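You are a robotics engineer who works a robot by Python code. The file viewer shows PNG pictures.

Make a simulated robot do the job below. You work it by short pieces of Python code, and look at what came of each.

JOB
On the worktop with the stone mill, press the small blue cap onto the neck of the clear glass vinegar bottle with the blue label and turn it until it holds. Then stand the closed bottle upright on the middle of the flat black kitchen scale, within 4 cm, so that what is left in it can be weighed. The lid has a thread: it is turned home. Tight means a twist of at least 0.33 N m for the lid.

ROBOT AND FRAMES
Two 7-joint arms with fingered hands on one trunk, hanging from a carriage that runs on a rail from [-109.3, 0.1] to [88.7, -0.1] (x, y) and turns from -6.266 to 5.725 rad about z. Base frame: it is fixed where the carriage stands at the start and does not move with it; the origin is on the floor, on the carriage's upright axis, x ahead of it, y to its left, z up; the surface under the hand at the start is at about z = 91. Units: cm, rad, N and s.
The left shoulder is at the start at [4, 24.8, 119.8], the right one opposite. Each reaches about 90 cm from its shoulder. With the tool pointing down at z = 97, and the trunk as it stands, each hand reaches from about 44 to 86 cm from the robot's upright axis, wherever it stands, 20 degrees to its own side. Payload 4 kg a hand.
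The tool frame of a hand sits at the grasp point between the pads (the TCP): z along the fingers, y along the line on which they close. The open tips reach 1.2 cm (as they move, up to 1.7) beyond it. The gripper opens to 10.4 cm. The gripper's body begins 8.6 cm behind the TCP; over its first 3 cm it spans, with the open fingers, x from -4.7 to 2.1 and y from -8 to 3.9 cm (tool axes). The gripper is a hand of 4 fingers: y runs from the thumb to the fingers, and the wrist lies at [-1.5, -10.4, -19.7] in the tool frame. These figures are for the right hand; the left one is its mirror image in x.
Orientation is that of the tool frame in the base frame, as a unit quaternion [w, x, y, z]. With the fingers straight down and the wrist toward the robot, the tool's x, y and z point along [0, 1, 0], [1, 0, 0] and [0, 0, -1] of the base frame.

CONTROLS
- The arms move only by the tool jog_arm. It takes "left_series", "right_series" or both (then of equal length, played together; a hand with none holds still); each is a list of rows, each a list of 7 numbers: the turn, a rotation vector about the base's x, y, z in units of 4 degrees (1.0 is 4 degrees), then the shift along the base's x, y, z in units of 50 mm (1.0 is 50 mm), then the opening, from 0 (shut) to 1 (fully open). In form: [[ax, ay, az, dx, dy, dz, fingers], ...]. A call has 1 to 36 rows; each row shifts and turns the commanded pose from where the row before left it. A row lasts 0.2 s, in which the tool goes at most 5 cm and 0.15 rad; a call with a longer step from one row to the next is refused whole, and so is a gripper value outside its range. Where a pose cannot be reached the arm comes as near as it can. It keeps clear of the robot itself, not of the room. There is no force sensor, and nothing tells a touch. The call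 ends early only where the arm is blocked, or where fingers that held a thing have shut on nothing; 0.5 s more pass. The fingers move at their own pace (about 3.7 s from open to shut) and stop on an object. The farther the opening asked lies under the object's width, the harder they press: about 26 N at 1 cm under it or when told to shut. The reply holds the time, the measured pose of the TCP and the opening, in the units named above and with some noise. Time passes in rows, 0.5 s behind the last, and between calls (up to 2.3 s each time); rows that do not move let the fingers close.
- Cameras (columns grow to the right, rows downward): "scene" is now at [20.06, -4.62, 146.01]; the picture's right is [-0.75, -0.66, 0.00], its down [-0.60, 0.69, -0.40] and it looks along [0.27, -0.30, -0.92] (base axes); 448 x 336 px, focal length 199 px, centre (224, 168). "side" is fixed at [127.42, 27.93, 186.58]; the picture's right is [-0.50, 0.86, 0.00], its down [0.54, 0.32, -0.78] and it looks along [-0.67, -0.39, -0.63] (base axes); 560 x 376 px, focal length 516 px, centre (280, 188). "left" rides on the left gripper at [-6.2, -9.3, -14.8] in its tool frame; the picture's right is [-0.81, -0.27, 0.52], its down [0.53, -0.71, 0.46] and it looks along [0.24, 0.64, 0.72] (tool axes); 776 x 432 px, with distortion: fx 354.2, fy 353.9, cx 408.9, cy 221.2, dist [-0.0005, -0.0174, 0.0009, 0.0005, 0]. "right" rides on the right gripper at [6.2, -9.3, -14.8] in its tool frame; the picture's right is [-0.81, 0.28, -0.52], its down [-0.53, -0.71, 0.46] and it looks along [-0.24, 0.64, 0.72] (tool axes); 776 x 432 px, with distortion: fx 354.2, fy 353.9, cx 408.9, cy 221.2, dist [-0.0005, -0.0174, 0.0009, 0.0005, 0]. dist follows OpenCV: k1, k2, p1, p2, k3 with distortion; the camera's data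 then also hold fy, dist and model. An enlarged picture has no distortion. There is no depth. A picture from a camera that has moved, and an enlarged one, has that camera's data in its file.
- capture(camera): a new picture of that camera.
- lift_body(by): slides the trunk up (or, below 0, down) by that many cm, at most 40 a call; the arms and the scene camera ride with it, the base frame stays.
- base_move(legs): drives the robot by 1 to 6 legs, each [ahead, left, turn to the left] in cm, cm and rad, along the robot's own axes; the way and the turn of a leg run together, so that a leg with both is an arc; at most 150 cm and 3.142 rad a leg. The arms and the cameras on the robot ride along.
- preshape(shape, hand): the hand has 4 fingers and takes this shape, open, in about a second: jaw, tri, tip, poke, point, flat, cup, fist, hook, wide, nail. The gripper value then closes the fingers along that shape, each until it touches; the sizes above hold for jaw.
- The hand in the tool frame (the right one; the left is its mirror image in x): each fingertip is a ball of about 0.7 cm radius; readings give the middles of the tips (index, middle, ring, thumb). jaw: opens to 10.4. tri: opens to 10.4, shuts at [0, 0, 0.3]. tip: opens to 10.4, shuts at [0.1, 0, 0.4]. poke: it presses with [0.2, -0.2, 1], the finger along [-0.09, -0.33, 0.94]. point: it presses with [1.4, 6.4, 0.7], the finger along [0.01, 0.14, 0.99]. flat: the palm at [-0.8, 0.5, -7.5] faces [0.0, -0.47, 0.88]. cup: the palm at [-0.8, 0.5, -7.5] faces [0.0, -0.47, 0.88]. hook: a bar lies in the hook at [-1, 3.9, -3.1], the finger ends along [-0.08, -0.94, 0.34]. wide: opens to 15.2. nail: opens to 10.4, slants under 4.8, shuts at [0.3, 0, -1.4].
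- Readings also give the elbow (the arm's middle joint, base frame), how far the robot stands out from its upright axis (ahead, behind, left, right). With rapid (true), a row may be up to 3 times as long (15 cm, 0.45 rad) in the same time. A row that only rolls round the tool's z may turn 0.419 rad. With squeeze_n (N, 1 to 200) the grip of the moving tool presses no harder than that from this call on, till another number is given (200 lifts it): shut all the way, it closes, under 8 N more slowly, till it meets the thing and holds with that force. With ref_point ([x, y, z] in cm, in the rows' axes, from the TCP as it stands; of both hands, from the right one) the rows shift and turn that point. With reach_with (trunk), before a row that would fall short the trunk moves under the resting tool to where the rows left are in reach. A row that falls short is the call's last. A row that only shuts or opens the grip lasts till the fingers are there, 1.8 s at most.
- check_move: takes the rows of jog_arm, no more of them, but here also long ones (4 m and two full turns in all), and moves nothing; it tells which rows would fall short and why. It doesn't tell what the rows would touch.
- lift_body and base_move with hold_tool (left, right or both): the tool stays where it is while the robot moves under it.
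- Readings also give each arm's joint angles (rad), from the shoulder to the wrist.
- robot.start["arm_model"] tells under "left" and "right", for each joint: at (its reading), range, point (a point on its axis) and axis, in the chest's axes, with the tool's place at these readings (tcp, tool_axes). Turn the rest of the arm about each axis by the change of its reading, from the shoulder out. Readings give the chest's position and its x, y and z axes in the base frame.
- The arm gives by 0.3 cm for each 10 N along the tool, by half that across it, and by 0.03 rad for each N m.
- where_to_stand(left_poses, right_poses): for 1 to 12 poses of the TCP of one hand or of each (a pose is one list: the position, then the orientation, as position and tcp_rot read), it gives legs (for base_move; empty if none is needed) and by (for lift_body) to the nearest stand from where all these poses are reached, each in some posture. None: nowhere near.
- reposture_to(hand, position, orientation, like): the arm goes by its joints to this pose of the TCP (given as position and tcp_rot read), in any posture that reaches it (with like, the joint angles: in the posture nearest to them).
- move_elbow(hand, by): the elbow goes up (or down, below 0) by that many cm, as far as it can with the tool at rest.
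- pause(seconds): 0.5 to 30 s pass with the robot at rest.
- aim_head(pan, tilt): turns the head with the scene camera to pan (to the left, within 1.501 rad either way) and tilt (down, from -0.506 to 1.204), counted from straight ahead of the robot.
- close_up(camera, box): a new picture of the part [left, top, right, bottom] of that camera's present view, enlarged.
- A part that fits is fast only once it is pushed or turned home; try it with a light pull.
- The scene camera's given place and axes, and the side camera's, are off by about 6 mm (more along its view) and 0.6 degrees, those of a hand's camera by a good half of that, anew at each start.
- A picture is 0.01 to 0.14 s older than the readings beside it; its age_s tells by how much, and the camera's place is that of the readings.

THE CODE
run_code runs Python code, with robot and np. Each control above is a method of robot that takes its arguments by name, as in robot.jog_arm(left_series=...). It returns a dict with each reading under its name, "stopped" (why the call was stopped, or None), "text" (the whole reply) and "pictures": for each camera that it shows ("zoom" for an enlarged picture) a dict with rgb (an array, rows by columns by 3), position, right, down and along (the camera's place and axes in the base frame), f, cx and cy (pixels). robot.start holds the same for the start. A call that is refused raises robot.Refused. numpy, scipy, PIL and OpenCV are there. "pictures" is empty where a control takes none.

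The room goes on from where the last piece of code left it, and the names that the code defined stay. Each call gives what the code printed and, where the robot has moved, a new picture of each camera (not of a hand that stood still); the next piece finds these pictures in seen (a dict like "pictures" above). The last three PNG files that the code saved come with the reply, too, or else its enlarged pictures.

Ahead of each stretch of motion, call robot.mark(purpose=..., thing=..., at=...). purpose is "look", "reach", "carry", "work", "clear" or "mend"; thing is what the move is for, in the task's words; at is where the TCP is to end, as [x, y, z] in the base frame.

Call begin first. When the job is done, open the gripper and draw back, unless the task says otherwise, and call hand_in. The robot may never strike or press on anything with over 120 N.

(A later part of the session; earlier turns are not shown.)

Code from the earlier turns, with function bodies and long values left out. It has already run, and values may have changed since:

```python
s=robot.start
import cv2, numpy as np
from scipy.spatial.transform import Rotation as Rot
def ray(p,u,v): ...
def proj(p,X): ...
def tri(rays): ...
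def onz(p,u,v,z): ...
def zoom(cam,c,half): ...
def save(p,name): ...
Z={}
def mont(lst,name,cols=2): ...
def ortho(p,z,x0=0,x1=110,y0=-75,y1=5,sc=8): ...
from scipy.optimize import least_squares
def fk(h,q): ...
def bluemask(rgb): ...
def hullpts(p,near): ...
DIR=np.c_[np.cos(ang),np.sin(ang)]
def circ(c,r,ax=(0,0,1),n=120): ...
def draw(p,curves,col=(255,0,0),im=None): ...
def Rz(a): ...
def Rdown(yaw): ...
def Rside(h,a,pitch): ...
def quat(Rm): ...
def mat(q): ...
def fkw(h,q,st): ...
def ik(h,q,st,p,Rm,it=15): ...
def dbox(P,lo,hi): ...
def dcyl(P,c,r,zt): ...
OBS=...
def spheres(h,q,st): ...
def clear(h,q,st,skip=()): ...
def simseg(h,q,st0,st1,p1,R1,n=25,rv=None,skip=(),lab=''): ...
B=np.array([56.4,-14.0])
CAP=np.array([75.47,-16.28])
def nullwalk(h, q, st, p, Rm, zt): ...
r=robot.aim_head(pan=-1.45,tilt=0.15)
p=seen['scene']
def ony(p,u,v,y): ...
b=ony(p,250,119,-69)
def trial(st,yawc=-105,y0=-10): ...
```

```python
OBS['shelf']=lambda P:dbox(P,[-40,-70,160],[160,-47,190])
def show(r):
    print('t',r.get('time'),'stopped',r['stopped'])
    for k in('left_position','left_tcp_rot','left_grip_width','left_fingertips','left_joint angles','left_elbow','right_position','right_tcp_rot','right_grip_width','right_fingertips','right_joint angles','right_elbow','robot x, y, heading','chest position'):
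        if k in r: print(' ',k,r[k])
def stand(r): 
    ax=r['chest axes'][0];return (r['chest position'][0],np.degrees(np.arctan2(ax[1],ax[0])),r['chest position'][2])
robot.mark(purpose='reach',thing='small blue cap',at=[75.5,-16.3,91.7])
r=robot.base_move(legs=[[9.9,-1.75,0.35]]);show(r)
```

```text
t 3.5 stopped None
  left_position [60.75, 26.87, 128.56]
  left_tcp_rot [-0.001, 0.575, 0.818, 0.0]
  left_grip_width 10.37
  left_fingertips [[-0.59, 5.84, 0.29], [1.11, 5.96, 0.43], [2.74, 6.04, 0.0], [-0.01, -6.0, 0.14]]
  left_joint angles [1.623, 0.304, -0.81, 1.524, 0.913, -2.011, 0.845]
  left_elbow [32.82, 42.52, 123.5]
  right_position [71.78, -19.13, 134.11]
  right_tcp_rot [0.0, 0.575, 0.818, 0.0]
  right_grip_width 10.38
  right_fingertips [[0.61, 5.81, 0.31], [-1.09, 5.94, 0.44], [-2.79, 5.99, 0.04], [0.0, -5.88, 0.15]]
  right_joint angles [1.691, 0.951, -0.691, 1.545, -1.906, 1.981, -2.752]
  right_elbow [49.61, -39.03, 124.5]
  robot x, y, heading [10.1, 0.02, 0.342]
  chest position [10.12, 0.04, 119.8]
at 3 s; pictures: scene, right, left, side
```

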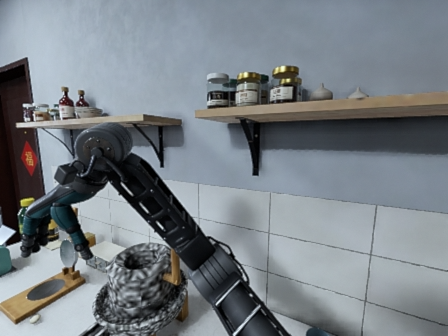

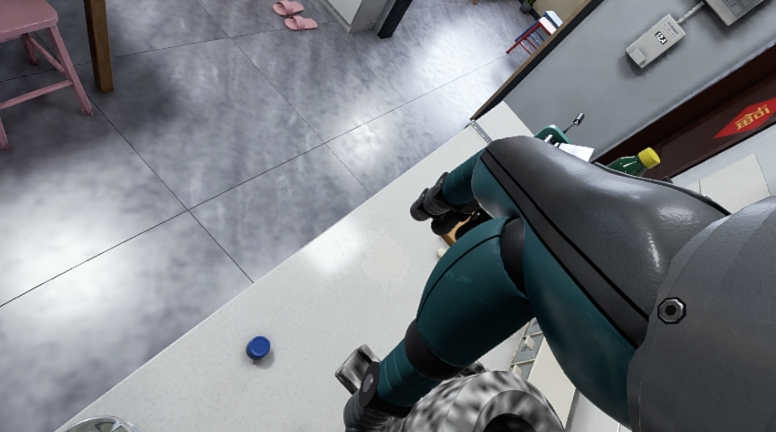

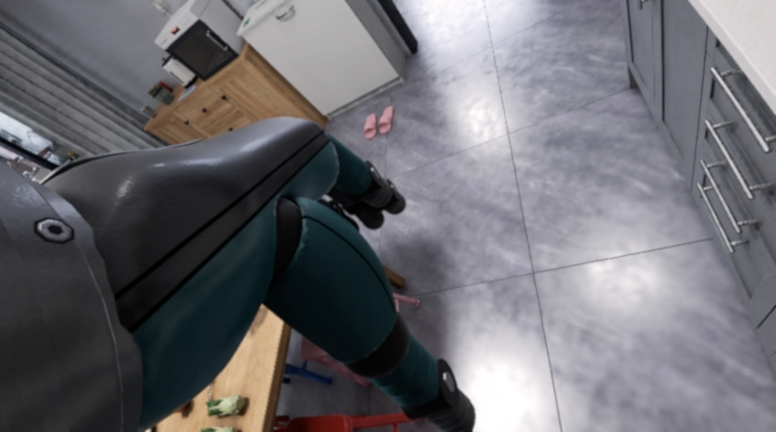

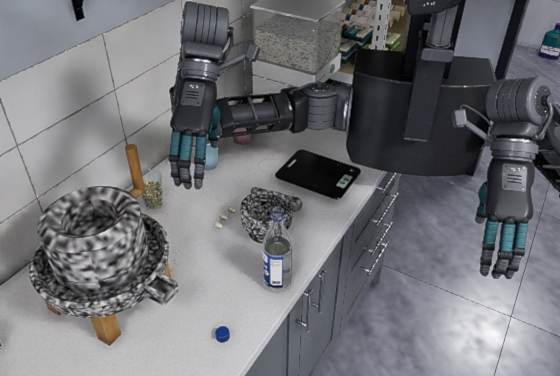

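```python
Z['right_cap2']=zoom('right',(259,348),36)
r=robot.lift_body(by=18,hold_tool='both');show(r)
r=robot.preshape(shape='tri',hand='right');print(r['right_fingertips'],r['right_grip_width'])
r=robot.aim_head(pan=-0.85,tilt=1.0);show(r)
```

```text
t 6.7 stopped None
  left_position [60.73, 26.87, 128.24]
  left_tcp_rot [-0.001, 0.574, 0.819, 0.0]
  left_grip_width 10.37
  left_fingertips [[-0.59, 5.84, 0.29], [1.11, 5.96, 0.43], [2.74, 6.04, 0.0], [-0.01, -6.0, 0.14]]
  left_joint angles [1.258, 0.463, -0.92, 1.831, 0.775, -1.819, 0.977]
  left_elbow [28.84, 45.81, 130.48]
  right_position [71.81, -19.14, 134.08]
  right_tcp_rot [0.0, 0.575, 0.818, 0.0]
  right_grip_width 10.38
  right_fingertips [[0.61, 5.81, 0.31], [-1.09, 5.94, 0.44], [-2.79, 5.99, 0.04], [0.0, -5.88, 0.15]]
  right_joint angles [1.175, 1.293, -0.661, 1.939, -1.834, 1.552, -2.615]
  right_elbow [43.07, -47.13, 135.92]
  robot x, y, heading [10.14, 0.01, 0.342]
  chest position [9.98, 0.05, 137.78]
[[0.91, 5.8, 0.33], [-0.9, 5.96, 0.4], [-2.58, -0.71, -5.09], [0.0, -5.88, 0.15]] 10.21
t 9.2 stopped None
  left_position [60.65, 26.84, 128.4]
  left_tcp_rot [-0.001, 0.574, 0.819, 0.0]
  left_grip_width 10.37
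  left_fingertips [[-0.59, 5.84, 0.29], [1.11, 5.96, 0.43], [2.74, 6.04, 0.0], [-0.01, -6.0, 0.14]]
  left_joint angles [1.26, 0.461, -0.92, 1.831, 0.777, -1.82, 0.976]
  left_elbow [29.03, 46.07, 130.25]
  right_position [71.81, -19.14, 134.09]
  right_tcp_rot [0.0, 0.575, 0.818, 0.0]
  right_grip_width 10.21
  right_fingertips [[0.91, 5.8, 0.33], [-0.9, 5.96, 0.4], [-2.5, -0.67, -5.52], [0.01, -6.01, 0.18]]
  right_joint angles [1.176, 1.293, -0.661, 1.939, -1.834, 1.552, -2.615]
  right_elbow [43.07, -47.13, 135.92]
  robot x, y, heading [10.14, 0.01, 0.342]
  chest position [9.98, 0.05, 137.77]
at 9 s; pictures: scene, side, 029_zoom.png
```

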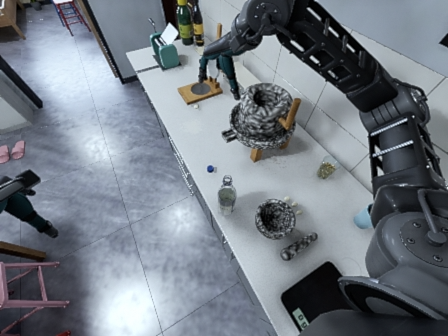

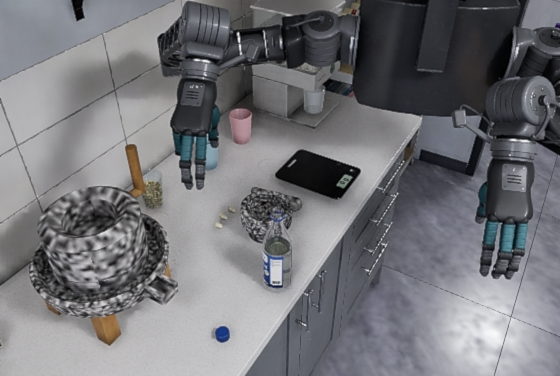

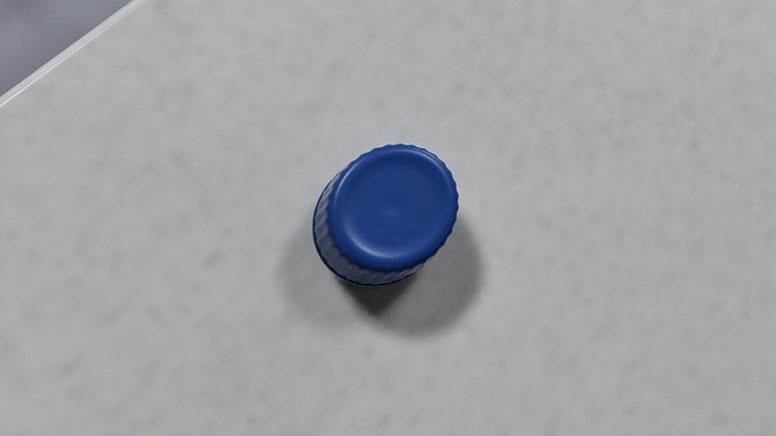

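```python
print(tri([ray(Z['right_cap'],397,203),ray(Z['left_cap'],384,197),ray(Z['right_cap2'],393,207)]))
last=r
def pose(h,r=None):
    r=r or last;return np.array(r[h+'_position'],float),mat(r[h+'_tcp_rot'])
def rows(p0,Ra,path):
    out=[]
    for p,Rm,g in path:
        rv=np.degrees(Rot.from_matrix(Rm@Ra.T).as_rotvec())/4
        out.append([float(v) for v in(*rv,*((np.array(p)-p0)/5),g)]);p0=np.array(p);Ra=Rm
    return out
def bez(P,t):
    P=[np.array(p,float) for p in P]
    while len(P)>1:P=[a+(b-a)*t for a,b in zip(P[:-1],P[1:])]
    return P[0]
def ease(n,k=3):
    v=np.minimum(1,np.minimum(np.arange(1,n+1),np.arange(n,0,-1))/(k+1e-9));return np.cumsum(v)/v.sum()
def slerp(Ra,Rb,t): return Rot.from_rotvec(Rot.from_matrix(Rb@Ra.T).as_rotvec()*t).as_matrix()@Ra
def yawof(Rm): return np.degrees(np.arctan2(Rm[1,1],Rm[0,1]))
def simpath(h,q,st,path,skip=(),verbose=False):
    cl={};worst=0;jm=0;q=np.array(q,float)
    for p,Rm,g in path:
        qo=q;p0,Ra,_,_=fkw(h,q,st)
        for t in(.34,.67,1): q,e=ik(h,q,st,p0+(np.array(p)-p0)*t,slerp(Ra,Rm,t))
        worst=max(worst,e);jm=max(jm,abs(q-qo).max())
        for k,v in clear(h,q,st,skip).items(): cl[k]=min(cl.get(k,99),v)
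        if verbose: print(np.round(p,1),round(yawof(Rm)),np.round(q,2),np.round(fkw(h,q,st)[2][3]),round(e,3))
    print(' ',h,'err %.3f jump %.2f'%(worst,jm),'q',np.round(q,2),'elb',np.round(fkw(h,q,st)[2][3]),{k:round(float(v),1) for k,v in cl.items() if v<8})
    return q
st=stand(last);print(st)
pr,Rr=pose('right');pl,Rl=pose('left');y0=yawof(Rr)
n=22;T=ease(n)
for YC,zc in((-110,122),(-110,134),(-120,128),(-120,134)):
    PR=[(bez([pr,[75,-16.3,zc],[*CAP,99]],t),Rdown(y0+(YC-y0)*min(1,t*1.1)),1-.45*min(1,t*1.5)) for t in T]
    print(YC,zc);q=simpath('right',last['right_joint angles'],st,PR)
    simpath('right',q,st,[([*CAP,z],Rdown(YC),.55) for z in(97,94,91.6)],skip=('top',))
for a in(-90,-100,-110):
    RG=Rside('left',a,15);G=np.array([*B,101.5])+0.8*RG[:,2];pre=G-9*RG[:,2]
    PL=[(bez([pl,pre-16*RG[:,2],pre],t),slerp(Rl,RG,min(1,t*1.0)),1) for t in T]
    print(a,np.degrees(Rot.from_matrix(RG@Rl.T).magnitude()));q=simpath('left',last['left_joint angles'],st,PL);simpath('left',q,st,[(G-d*RG[:,2],RG,1) for d in(6,3,0)])
```

```text
(array([ 75.49437013, -16.18009255,  93.09926211]), [array([-0.01,  0.09,  0.02]), array([0.12, 0.15, 0.01]), array([-0.11, -0.24, -0.03])])
(9.98, np.float64(19.810305277539587), 137.77)
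-110 122
  right err 0.000 jump 0.17 q [ 1.21  0.63 -1.49  1.1  -2.02  1.92 -0.41] elb [ 53. -29. 128.] {'top': 6.4, 'bottle': 6.5, 'mill': 6.3, 'spout': 2.6}
  right err 0.000 jump 0.08 q [ 1.12  0.53 -1.52  0.9  -2.06  1.77 -0.44] elb [ 52. -26. 125.] {'bottle': 2.1, 'mill': 6.3, 'spout': 2.8}
-110 134
  right err 0.000 jump 0.18 q [ 1.3   0.63 -1.67  1.1  -1.89  1.85 -0.38] elb [ 53. -29. 130.] {'top': 6.4, 'bottle': 7.6, 'mill': 6.3, 'spout': 2.7}
  right err 0.000 jump 0.08 q [ 1.2   0.53 -1.69  0.9  -1.92  1.72 -0.42] elb [ 53. -26. 127.] {'bottle': 2.9, 'mill': 6.3, 'spout': 2.8}
-120 128
  right err 0.000 jump 0.19 q [ 1.3   0.6  -1.65  1.   -1.81  1.88 -0.28] elb [ 53. -27. 130.] {'top': 6.4, 'bottle': 7.8, 'mill': 6.9, 'spout': 3.7}
  right err 0.000 jump 0.09 q [ 1.19  0.47 -1.68  0.77 -1.84  1.74 -0.34] elb [ 53. -24. 126.] {'bottle': 3.1, 'mill': 6.9, 'spout': 3.8}
-120 134
  right err 0.000 jump 0.21 q [ 1.34  0.59 -1.74  1.   -1.74  1.84 -0.27] elb [ 54. -27. 131.] {'top': 6.4, 'mill': 6.9, 'spout': 3.7}
  right err 0.000 jump 0.09 q [ 1.23  0.47 -1.76  0.77 -1.77  1.72 -0.34] elb [ 53. -24. 127.] {'bottle': 3.5, 'mill': 6.9, 'spout': 3.8}
-90 77.30849136179575
  left err 0.000 jump 0.13 q [ 0.54  0.28 -1.21  1.58  1.26 -0.22  0.74] elb [ 20.  37. 111.] {'bottle': 5.3}
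  left err 0.000 jump 0.09 q [ 0.46  0.04 -1.19  1.39  1.05 -0.21  0.79] elb [ 20.  29. 109.] {'top': 6.3, 'mortar': 4.8, 'bottle': 1.6}
-100 80.00473040543143
  left err 0.000 jump 0.15 q [ 0.43  0.1  -0.91  1.4   1.56 -0.62  0.2 ] elb [ 20.  31. 109.] {'bottle': 5.3}
  left err 0.000 jump 0.06 q [ 0.4  -0.05 -0.99  1.28  1.48 -0.5   0.18] elb [ 20.  26. 109.] {'top': 6.3, 'mortar': 5.6, 'bottle': 1.6}
-110 83.63429221952762
  left err 0.000 jump 0.11 q [ 0.5  -0.04 -0.79  1.17  1.63 -0.89  0.  ] elb [ 23.  27. 111.] {'bottle': 5.3}
  left err 0.000 jump 0.04 q [ 0.43 -0.15 -0.87  1.13  1.56 -0.77 -0.02] elb [ 22.  23. 110.] {'top': 6.3, 'mortar': 6.6, 'bottle': 1.6}
at 9 s; pictures: none, as the robot has not moved
```

```python
CAP=np.array([75.48,-16.22]);YC=-110
PR=[(bez([pr,[75,-16.3,133],[*CAP,98.5]],t),Rdown(y0+(YC-y0)*min(1,t*1.1)),1-.45*min(1,t*1.5)) for t in T]
RG=Rside('left',-100,15);G=np.array([*B,101.5])+0.8*RG[:,2];pre=G-9*RG[:,2]
PL=[(bez([pl,pre-16*RG[:,2],pre],t),slerp(Rl,RG,t),1) for t in T]
rr=rows(pr,Rr,PR);rl=rows(pl,Rl,PL)
c=robot.check_move(left_series=rl,right_series=rr);print(c['text'])
if 'every row is in reach' in c['text']:
    robot.mark(purpose='reach',thing='small blue cap (right hand) and vinegar bottle (left hand)',at=[*map(float,CAP),91.7])
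    last=robot.jog_arm(left_series=rl,right_series=rr);show(last)
```

```text
every row is in reach
left fingertips at the last pose, as now bent (base frame): [[63.5, -7.7, 104.3], [63.6, -7.3, 102.6], [63.9, -6.6, 101.0], [52.0, -5.4, 103.7]]
right fingertips at the last pose, as now bent (base frame): [[74.3, -22.0, 98.2], [72.6, -21.5, 98.1], [73.4, -14.8, 104.0], [77.5, -10.6, 98.3]]
t 14.0 stopped None
  left_position [57.77, -6.21, 103.86]
  left_tcp_rot [0.394, 0.608, 0.508, -0.467]
  left_grip_width 10.36
  left_fingertips [[-0.59, 5.84, 0.29], [1.11, 5.96, 0.43], [2.74, 6.04, 0.0], [-0.01, -6.0, 0.14]]
  left_joint angles [0.435, 0.106, -0.906, 1.408, 1.564, -0.62, 0.199]
  left_elbow [19.57, 30.85, 108.86]
  right_position [75.31, -16.3, 98.4]
  right_tcp_rot [0.002, 0.985, -0.173, -0.001]
  right_grip_width 5.75
  right_fingertips [[0.84, 3.6, 0.39], [-0.93, 3.62, 0.37], [-2.5, -0.67, -5.52], [-0.07, -3.6, 0.32]]
  right_joint angles [1.424, 0.613, -1.904, 1.11, -1.717, 1.756, -0.349]
  right_elbow [54.08, -28.03, 132.4]
  robot x, y, heading [10.14, 0.01, 0.342]
  chest position [10.21, 0.01, 137.61]
at 14 s; pictures: scene, right, left, side
```

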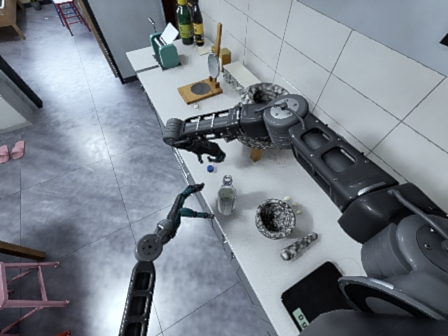

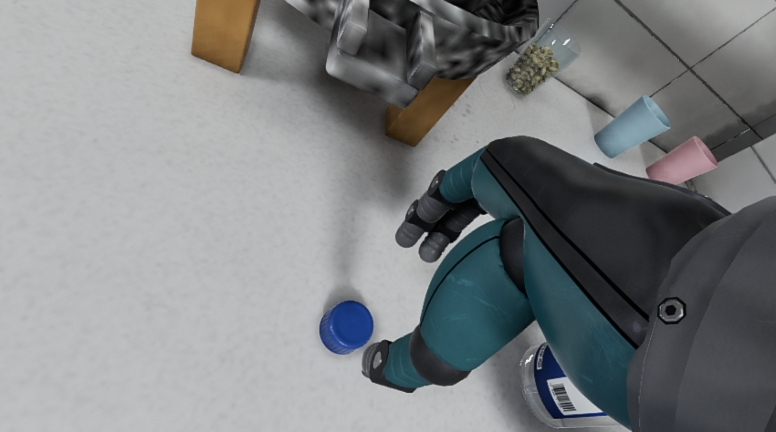

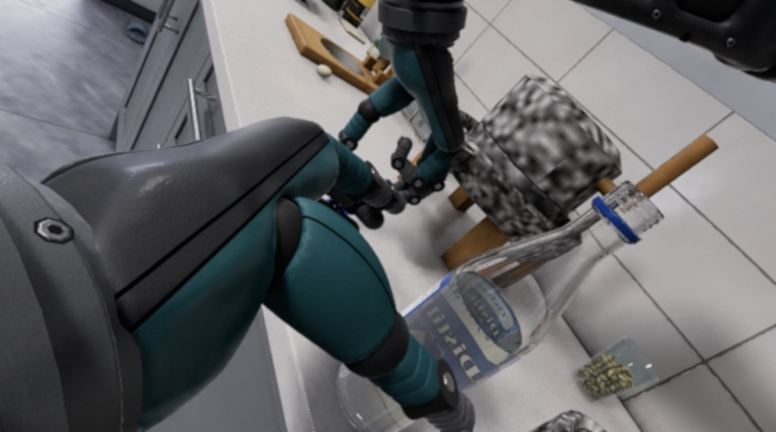

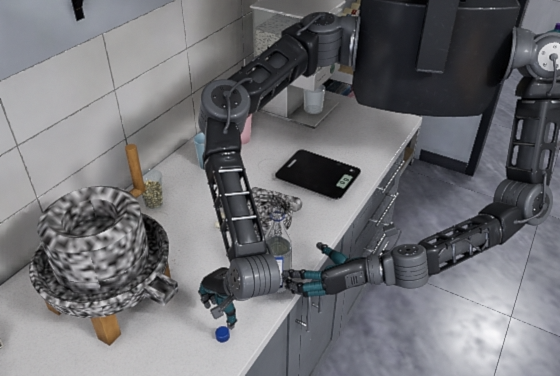

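```python
Z['right_cap3']=zoom('right',(347,327),45);Z['left_m3']=zoom('left',(628,212),45);Z['left_b3']=zoom('left',(500,300),130)
def capfit(p,near,z=93.15):
    H=hullpts(p,near);sup=(H@DIR.T).max(0)+.5
    def f(x):
        pts=np.r_[circ([x[0],x[1],z],x[2]-.12),circ([x[0],x[1],z-.15],x[2]),circ([x[0],x[1],z-x[3]],x[2])]
        return (proj(p,pts)@DIR.T).max(0)-sup
    r=least_squares(f,[75.4,-16.3,1.55,1.8]);return np.round(r.x,2),np.round(np.std(r.fun),2)
for z in(92.9,93.15,93.4):
    print(z,[capfit(Z[k],nr,z) for k,nr in(('right_cap3',(388,218)),('right_cap2',(400,180)),('right_cap',(397,260)),('left_cap',(384,197)))])
cur=[circ([*B,z],r) for z,r in((91.3,3.15),(99,3.3),(104,3.3),(112.2,1.55),(114.1,1.3))]
save(Z['right_cap3'],'a.png');save(draw(Z['left_m3'],cur),'b.png');save(draw(Z['left_b3'],cur),'c.png')
```

```text
92.9 [(array([ 76.02, -15.76,   1.5 ,   1.76]), np.float64(0.7)), (array([ 75.71, -15.93,   1.51,   0.48]), np.float64(0.28)), (array([ 75.66, -16.21,   1.49,   1.93]), np.float64(0.54)), (array([ 75.57, -16.37,   1.52,   1.86]), np.float64(0.58))]
93.15 [(array([ 76.13, -15.69,   1.48,   1.74]), np.float64(0.7)), (array([ 75.65, -15.94,   1.5 ,   0.48]), np.float64(0.28)), (array([ 75.51, -16.28,   1.49,   1.92]), np.float64(0.54)), (array([ 75.43, -16.27,   1.52,   1.85]), np.float64(0.58))]
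93.4 [(array([ 76.23, -15.61,   1.47,   1.72]), np.float64(0.7)), (array([ 75.58, -15.94,   1.49,   0.48]), np.float64(0.28)), (array([ 75.36, -16.36,   1.48,   1.92]), np.float64(0.54)), (array([ 75.3 , -16.18,   1.51,   1.84]), np.float64(0.58))]
at 14 s; pictures: a.png, b.png, c.png
```

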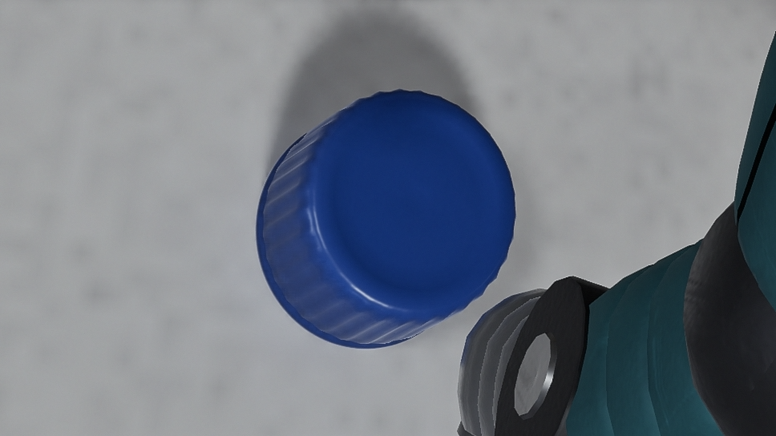

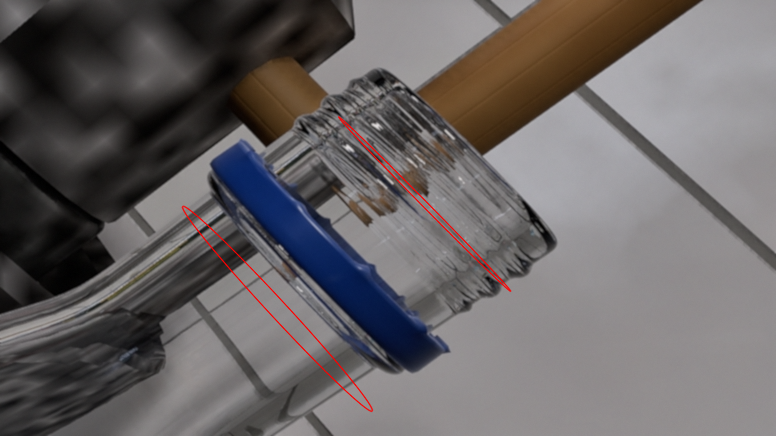

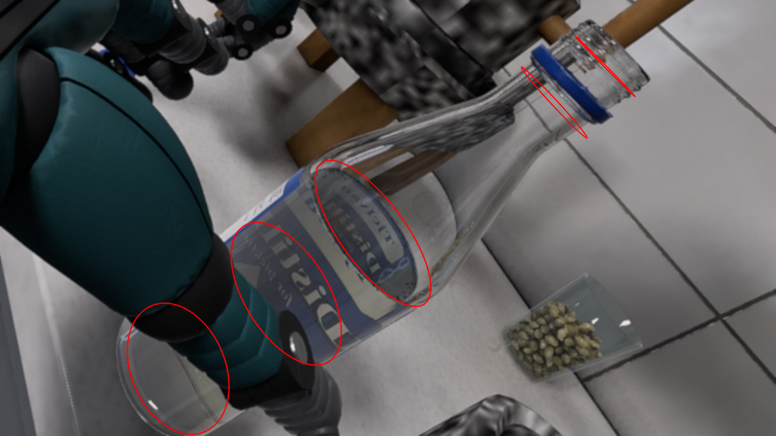

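```python
def tips(h,r=None):
    r=r or last;p,Rm=pose(h,r);return p+np.array(r[h+'_fingertips'])@Rm.T
def balls(p,C,r=.7): return [circ(c,r,c-p['position']) for c in C]
Z['right_f']=zoom('right',(420,238),40);Z['right_t']=zoom('right',(378,362),40)
Z['left_f']=zoom('left',(380,205),40);Z['left_t']=zoom('left',(445,392),40)
Z['side_h']=zoom('side',(222,318),32);Z['side_h2']=zoom('side',(305,268),36)
R3=last
allt=np.r_[tips('right'),tips('left')]
mont([draw(Z[k],balls(Z[k],allt)) for k in('right_f','right_t','left_f','left_t','side_h','side_h2')],'a.png')
```

```text
at 14 s; pictures: a.png
```

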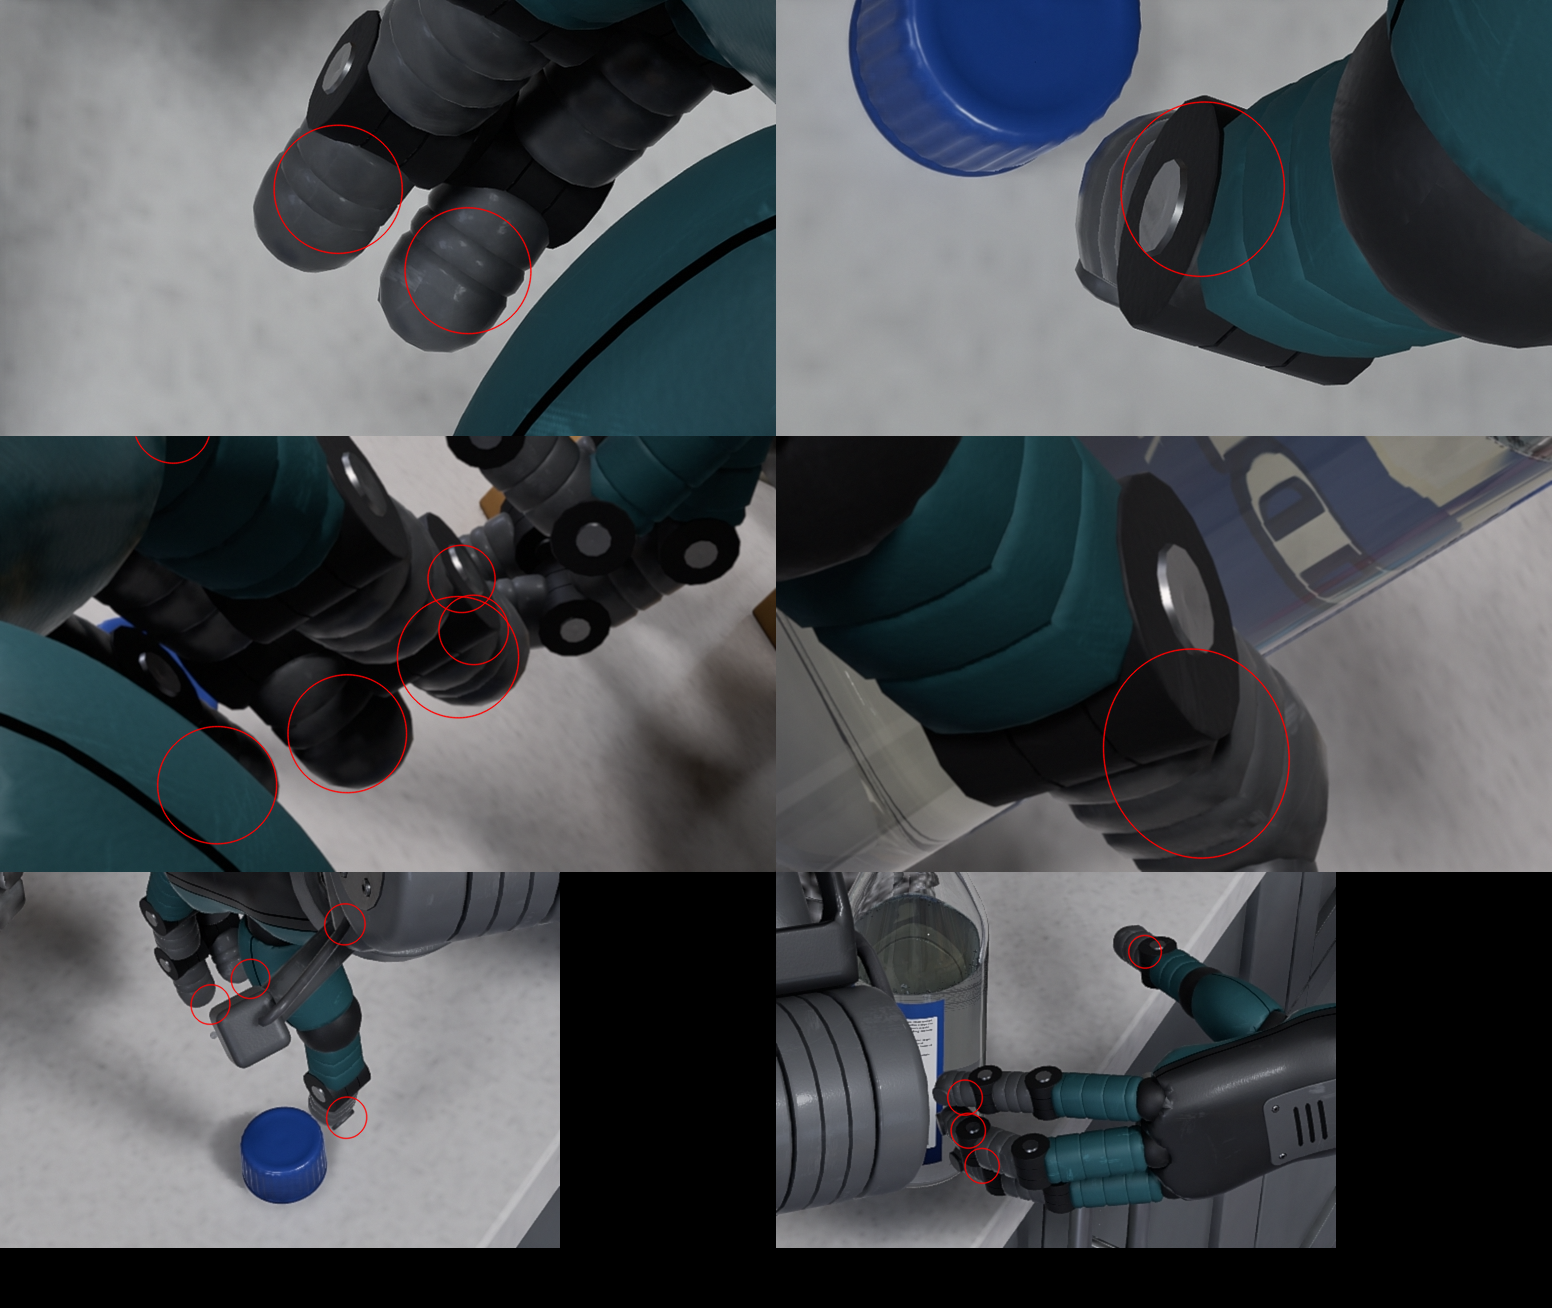

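```python
Z['scene_m3']=zoom('scene',(218,172),28);Z['right_leg']=zoom('right',(320,75),90);Z['side_leg']=zoom('side',(140,305),50)
save(Z['scene_m3'],'a.png');save(Z['right_leg'],'b.png');save(Z['side_leg'],'c.png')
P3=dict(seen)
```

```text
at 14 s; pictures: a.png, b.png, c.png
```

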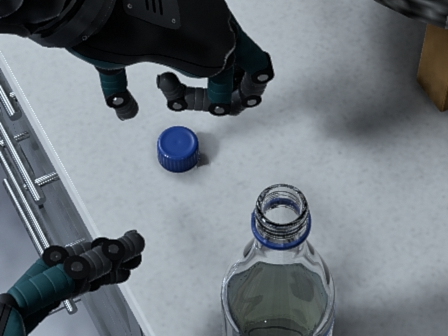

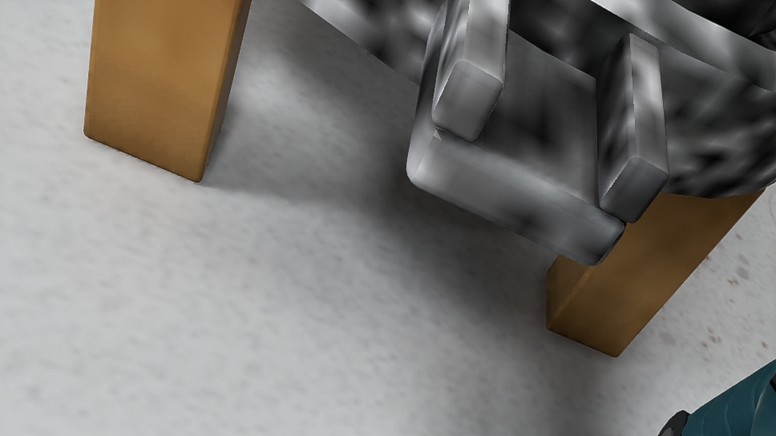

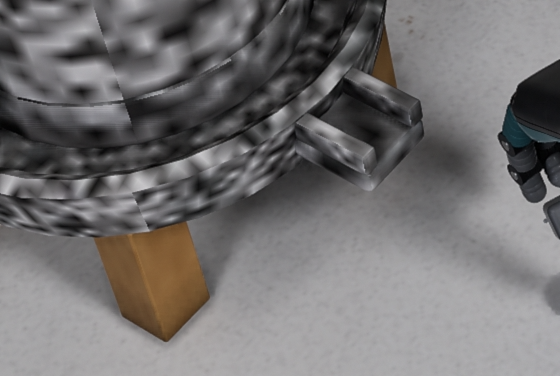

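```python
CAMS=['right','left','side','scene']
CAL={c:np.zeros(6) for c in CAMS}
def corr(p,cam,cal=None):
    x=(cal or CAL)[cam];M=np.c_[p['right'],p['down'],p['along']];q=dict(p)
    q['position']=np.array(p['position'])+M@x[:3];M2=M@Rot.from_rotvec(x[3:]).as_matrix()
    q['right'],q['down'],q['along']=M2.T;return q
def capuv(k,near):
    x=capfit(Z[k],near)[0];return tuple(proj(Z[k],[x[0],x[1],93.15])[0])
OB=[('cap','side_cap',capuv('side_cap',(282,180))),('cap','right_cap',(397,203)),('cap','left_cap',(384,197)),('cap','right_cap2',(393,207)),('cap','right_cap3',capuv('right_cap3',(388,218))),('cap','scene_m3',(178,142)),
('m','side_m',(283,116)),('m','right_m',(401,188)),('m','scene_m',(215,128)),('m','left_m3',(468,154)),('m','scene_m3',(282,205)),
('A1','right_leg',(84,135)),('A1','side_leg',(166,342)),('A2','right_leg',(201,182)),('A2','side_leg',(210,298)),
('B1','right_leg',(617,357)),('B1','right_mill',(237,326)),('B1','scene_m3',(440,112)),
('s1','scene_s',(149,196)),('s1','side_s',(365,251)),('s2','scene_s',(189,266)),('s2','side_s',(441,211)),('s3','scene_s',(278,86)),('s3','side_s',(159,146))]
tr=tips('right',R3);tl=tips('left',R3)
KN=[(tr[0],'right_f',(314,210),.06),(tr[1],'right_f',(443,290),.06),(tr[3],'right_t',(388,208),.12),(tl[0],'left_f',(466,214),.06),(tl[1],'left_f',(353,293),.06),
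(tr[0],'side_h',(196,117),.12),(tr[1],'side_h',(234,92),.12),(tr[3],'side_h',(332,236),.2),(tl[3],'side_h2',(354,70),.2),(tl[0],'side_h2',(174,216),.2),(tr[3],'scene_m3',(127,110),.2),(tl[0],'scene_m3',(132,242),.2)]
names=sorted({o[0] for o in OB})
X0=np.array([tri([ray(Z[k],*uv) for n_,k,uv in OB if n_==n])[0] for n in names])
def rres(X,k,uv,cal):
    p=corr(Z[k],k.split('_')[0],cal);dep=(X-p['position'])@p['along'];return (proj(p,X)[0]-uv)*dep/p['f'],dep
def ba(x):
    cal={c:x[6*i:6*i+6] for i,c in enumerate(CAMS)};X=dict(zip(names,x[24:].reshape(-1,3)));res=[]
    for n,k,uv in OB:
        e,dep=rres(X[n],k,uv,cal);res+=list(e/(.05+.0015*dep))
    for Xk,k,uv,sg in KN: res+=list(rres(Xk,k,uv,cal)[0]/sg)
    for c in CAMS:
        sc=.55 if c in('left','right') else 1
        res+=list(cal[c]/(sc*np.array([.45,.45,.8,.008,.008,.008])))
    res+=[(X['A1'][2]-X['A2'][2])/.05,(X['A1'][2]-X['B1'][2])/.05,(X['cap'][2]-1.8-X['B1'][2])/.08,(X['s1'][2]-X['s3'][2])/.05,(X['s1'][2]-X['s2'][2])/.05]
    return np.array(res)
sol=least_squares(ba,np.r_[np.zeros(24),X0.ravel()],x_scale='jac')
CAL={c:sol.x[6*i:6*i+6] for i,c in enumerate(CAMS)};XX=dict(zip(names,sol.x[24:].reshape(-1,3)))
sd=np.sqrt(np.diag(np.linalg.inv(sol.jac.T@sol.jac)))[24:].reshape(-1,3)
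for c in CAMS:print(c,np.round(CAL[c][:3],2),np.round(np.degrees(CAL[c][3:]),2))
for n,e in zip(names,sd):print(n,np.round(XX[n],2),np.round(e,2))
print(np.round(sol.fun,1))
```

```text
right [ 0.33 -0.24 -0.2 ] [-0.04 -0.23 -0.16]
left [-0.09  0.06  0.53] [ 0.03 -0.1  -0.01]
side [ 0.2   0.05 -0.26] [-0.16  0.11 -0.34]
scene [ 0.16 -0.15 -1.36] [ 0.29  0.13 -0.12]
A1 [ 90.04 -35.29  91.12] [0.1  0.18 0.15]
A2 [ 86.51 -35.36  91.13] [0.1  0.19 0.16]
B1 [ 69.55 -35.33  91.12] [0.11 0.12 0.15]
cap [ 75.74 -15.98  92.88] [0.08 0.07 0.14]
m [ 56.65 -13.68 114.37] [0.09 0.1  0.11]
s1 [ 17.59 -16.74  92.91] [0.2  0.21 0.41]
s2 [ 11.5  -14.36  92.91] [0.22 0.21 0.41]
s3 [ 14.51 -33.21  92.91] [0.21 0.29 0.41]
[-0.1  0.1 -0.3 -0.4 -0.1 -0.2  0.2  0.2  0.5 -0.2 -0.6 -0.3 -0.7  0.
 -0.4 -0.2 -0.2 -0.2 -0.2  0.3  0.4 -0.3  0.1  0.1 -0.2  0.4 -0.   0.2
 -0.3 -0.2 -0.4  0.3 -0.1  0.5  0.1 -0.3 -0.   0.  -0.1 -0.1 -0.   0.1
 -0.3  0.1 -0.   0.  -0.  -0.1  0.1 -0.2  0.1 -0.1  0.5 -0.3  0.1  0.
  0.  -0.1 -0.   0.3  0.6  0.2 -0.2 -0.8  0.5  0.2  0.4 -0.2  0.3  0.2
  0.3  0.9  1.4 -1.  -0.5 -0.2 -0.9 -0.6 -0.3  0.3  1.2  0.1 -0.4 -0.
  0.4  0.1 -0.3 -0.4  0.2 -0.7  0.3 -0.3 -1.7  0.6  0.3 -0.3 -0.   0.1
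 -0.5  0.  -0. ]
at 14 s; pictures: none, as the robot has not moved
```

```python
CAP=XX['cap'][:2].copy();B=XX['m'][:2].copy();st=stand(last)
pr,Rr=pose('right');pl,Rl=pose('left')
Rc=Rdown(YC);tg=np.array([*CAP,92.45])-Rc@np.array([-.05,.1,0])
G=np.array([*B,101.3])+0.5*RG[:,2]
T=ease(8,3)
PR=[(bez([pr,tg+[0,0,2.5],tg],t),slerp(Rr,Rc,t),.55-.09*t) for t in T]
PL=[(bez([pl,G-4*RG[:,2],G],t),slerp(Rl,RG,t),1-.12*t*t) for t in T]
simpath('right',last['right_joint angles'],st,PR,skip=('top',));simpath('left',last['left_joint angles'],st,PL)
rr=rows(pr,Rr,PR);rl=rows(pl,Rl,PL)
c=robot.check_move(left_series=rl,right_series=rr);print(c['text'],tg,G)
if 'every row is in reach' in c['text']:
    robot.mark(purpose='reach',thing='small blue cap (right hand) and vinegar bottle (left hand)',at=[*map(float,tg)])
    last=robot.jog_arm(left_series=rl,right_series=rr);show(last)
```

```text
right err 0.000 jump 0.03 q [ 1.31  0.51 -1.92  0.92 -1.73  1.65 -0.39] elb [ 54. -25. 129.] {'bottle': 4.4, 'mill': 6.4, 'spout': 2.8}
  left err 0.000 jump 0.03 q [ 0.4  -0.04 -0.99  1.29  1.49 -0.51  0.18] elb [ 20.  26. 109.] {'top': 6.2, 'mortar': 6.3, 'bottle': 1.7}
every row is in reach
left fingertips at the last pose, as now bent (base frame): [[62.3, -15.6, 101.5], [62.4, -15.3, 99.9], [62.7, -14.5, 98.3], [50.8, -13.3, 101.0]]
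right fingertips at the last pose, as now bent (base frame): [[75.5, -19.5, 92.2], [73.9, -19.0, 92.2], [73.8, -14.4, 98.1], [77.2, -12.5, 92.3]] [ 75.81746668 -15.90515825  92.45      ] [ 56.57074345 -14.15642492 101.17059048]
t 16.0 stopped None
  left_position [56.71, -14.09, 101.1]
  left_tcp_rot [0.39, 0.607, 0.51, -0.468]
  left_grip_width 9.29
  left_fingertips [[-0.55, 5.13, 0.43], [1.05, 5.25, 0.44], [2.66, 5.45, 0.0], [-0.06, -5.4, 0.22]]
  left_joint angles [0.426, -0.031, -1.016, 1.274, 1.532, -0.494, 0.169]
  left_elbow [20.49, 26.46, 108.82]
  right_position [75.88, -15.79, 92.59]
  right_tcp_rot [-0.002, 0.985, -0.174, 0.0]
  right_grip_width 4.75
  right_fingertips [[0.89, 3.06, 0.33], [-0.94, 3.09, 0.42], [-2.45, -0.64, -5.62], [-0.04, -3.27, 0.42]]
  right_joint angles [1.311, 0.506, -1.911, 0.909, -1.733, 1.653, -0.401]
  right_elbow [53.55, -25.0, 129.21]
  robot x, y, heading [10.14, 0.01, 0.342]
  chest position [10.15, -0.04, 137.79]
at 16 s; pictures: scene, right, left, side
```

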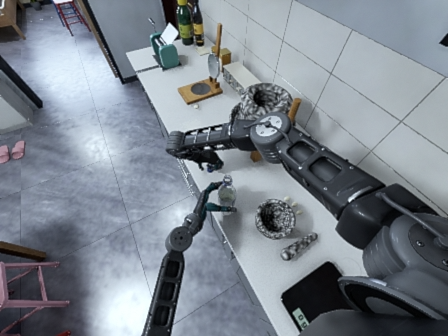

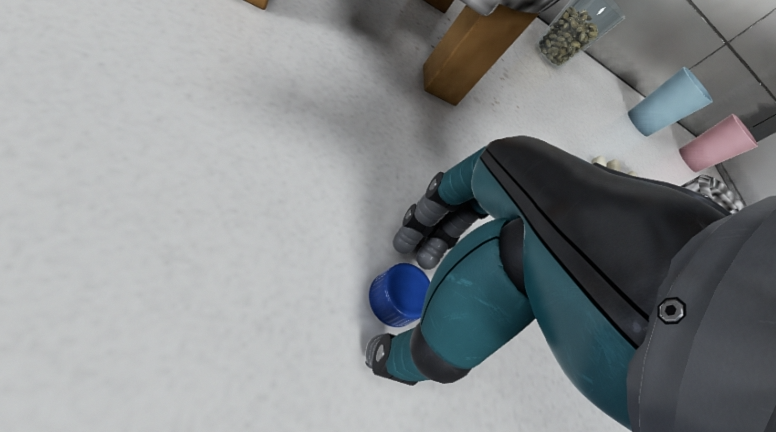

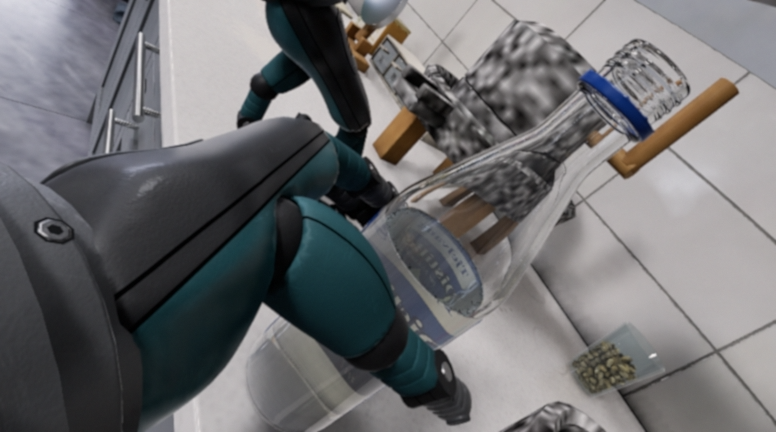

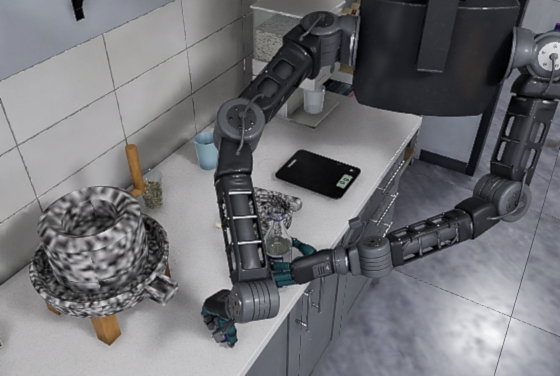

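```python
def zc(cam,c,half): return corr(zoom(cam,c,half),cam)
def zat(cam,X,half):
    p=corr(robot.capture(camera=cam)['pictures'][cam],cam);return zc(cam,proj(p,X)[0],half)
R4=last
W={}
W['r']=zc('right',(400,300),80);W['l']=zc('left',(635,88),55);W['sc']=zc('scene',(215,182),34);W['sd']=zc('side',(222,325),32)
cur=[circ([*CAP,92.88],1.4),circ([*CAP,91.12],1.52),circ([*B,114.37],1.3),circ([*B,112.6],1.55)]
allt=np.r_[tips('right'),tips('left')]
mont([draw(W[k],cur+balls(W[k],allt)) for k in('r','l','sc','sd')],'a.png')
pr,Rr=pose('right');print('cap top in tool',Rr.T@(np.array([*CAP,92.88])-pr))
pl,Rl=pose('left');print('bottle in tool',Rl.T@(np.array([*B,pl[2]])-pl))
```

```text
cap top in tool [-0.06943394  0.22850069 -0.29085386]
bottle in tool [ 0.10171659 -0.12627776 -0.37976444]
at 16 s; pictures: a.png
```

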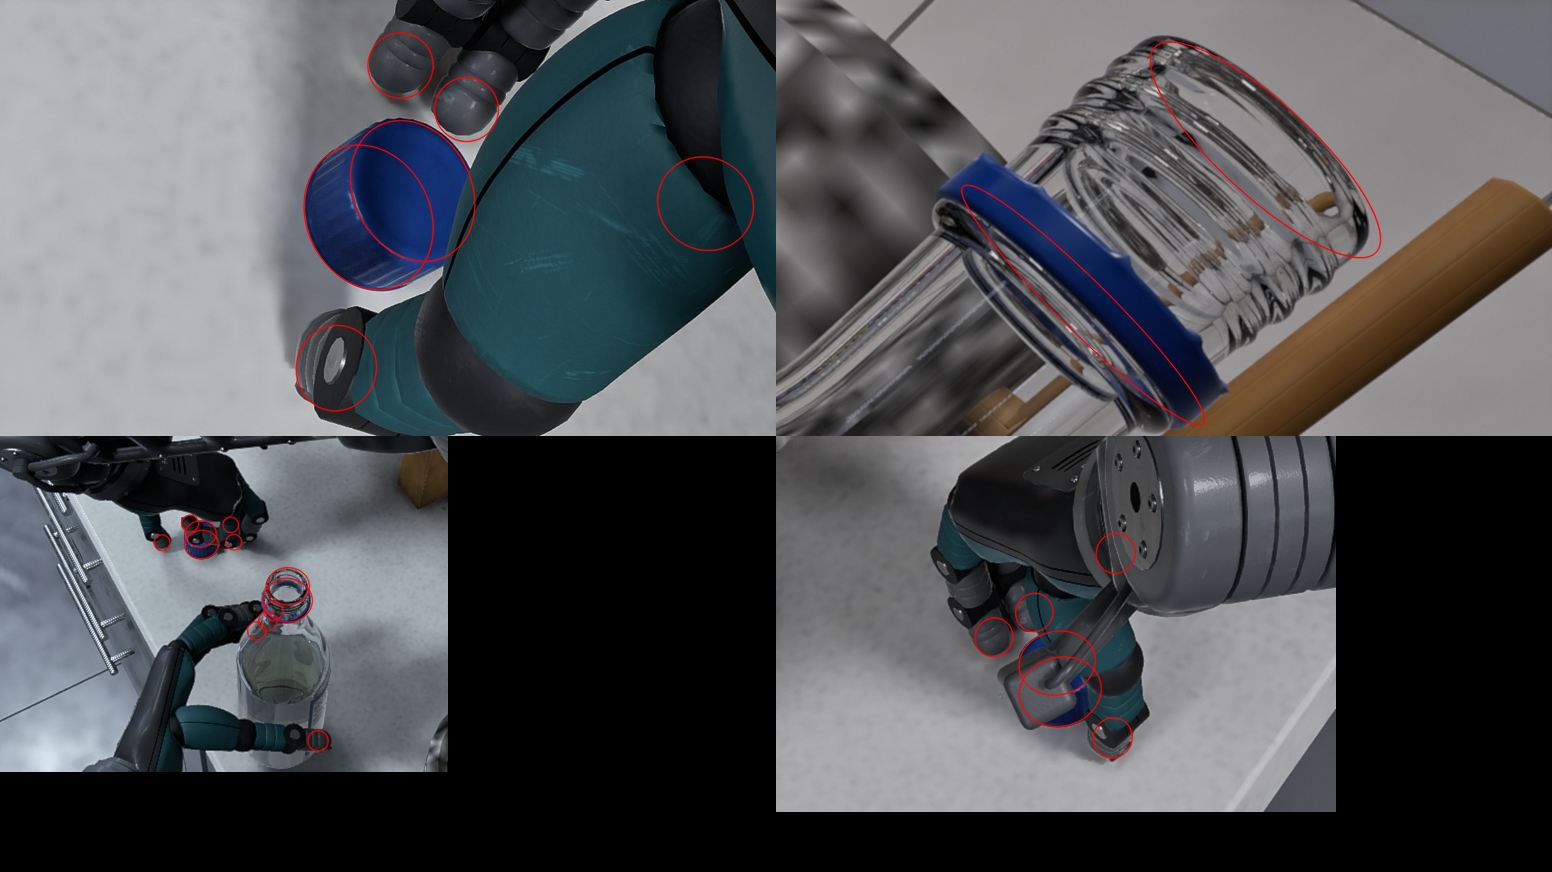

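```python
robot.mark(purpose='reach',thing='small blue cap (right hand) and vinegar bottle (left hand)',at=[*map(float,tg)])
dl=Rl[:,1]*(-.08)/5;dr=(Rr[:,1]*.15+np.array([0,0,-.1]))/5
rl=[[0,0,0,*dl,.74],[0,0,0,0,0,0,.65],[0,0,0,0,0,0,.5]];rr=[[0,0,0,*dr,.37],[0,0,0,0,0,0,.29],[0,0,0,0,0,0,.15]]
last=robot.jog_arm(left_series=[[float(v) for v in x] for x in rl],right_series=[[float(v) for v in x] for x in rr]);show(last)
W['r']=zc('right',(400,300),80);W['l']=zc('left',(635,88),55);W['sc']=zc('scene',(215,182),34);W['lb']=zc('left',(450,230),200)
cur=[circ([*CAP,92.88],1.4),circ([*CAP,91.12],1.52),circ([*B,114.37],1.3),circ([*B,112.6],1.55),circ([*B,91.3],3.2)]
allt=np.r_[tips('right'),tips('left')]
mont([draw(W[k],cur+balls(W[k],allt)) for k in('r','l','sc','lb')],'a.png')
```

```text
t 18.0 stopped None
  left_position [56.55, -14.07, 101.11]
  left_tcp_rot [0.39, 0.607, 0.51, -0.468]
  left_grip_width 5.47
  left_fingertips [[-0.56, 3.46, 0.45], [1.09, 3.71, 0.38], [2.72, 3.83, 0.01], [-0.11, -3.5, 0.29]]
  left_joint angles [0.424, -0.028, -1.018, 1.279, 1.529, -0.492, 0.171]
  left_elbow [20.34, 26.38, 108.99]
  right_position [75.82, -16.21, 92.54]
  right_tcp_rot [-0.002, 0.985, -0.174, 0.0]
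  right_grip_width 2.45
  right_fingertips [[0.95, 1.85, 0.32], [-1.06, 1.97, 0.32], [-2.48, -0.69, -6.39], [0.14, -1.83, 0.24]]
  right_joint angles [1.311, 0.511, -1.911, 0.918, -1.735, 1.649, -0.398]
  right_elbow [53.62, -25.07, 129.02]
  robot x, y, heading [10.13, 0.01, 0.342]
  chest position [10.13, -0.05, 137.79]
at 18 s; pictures: scene, right, left, side, a.png
```

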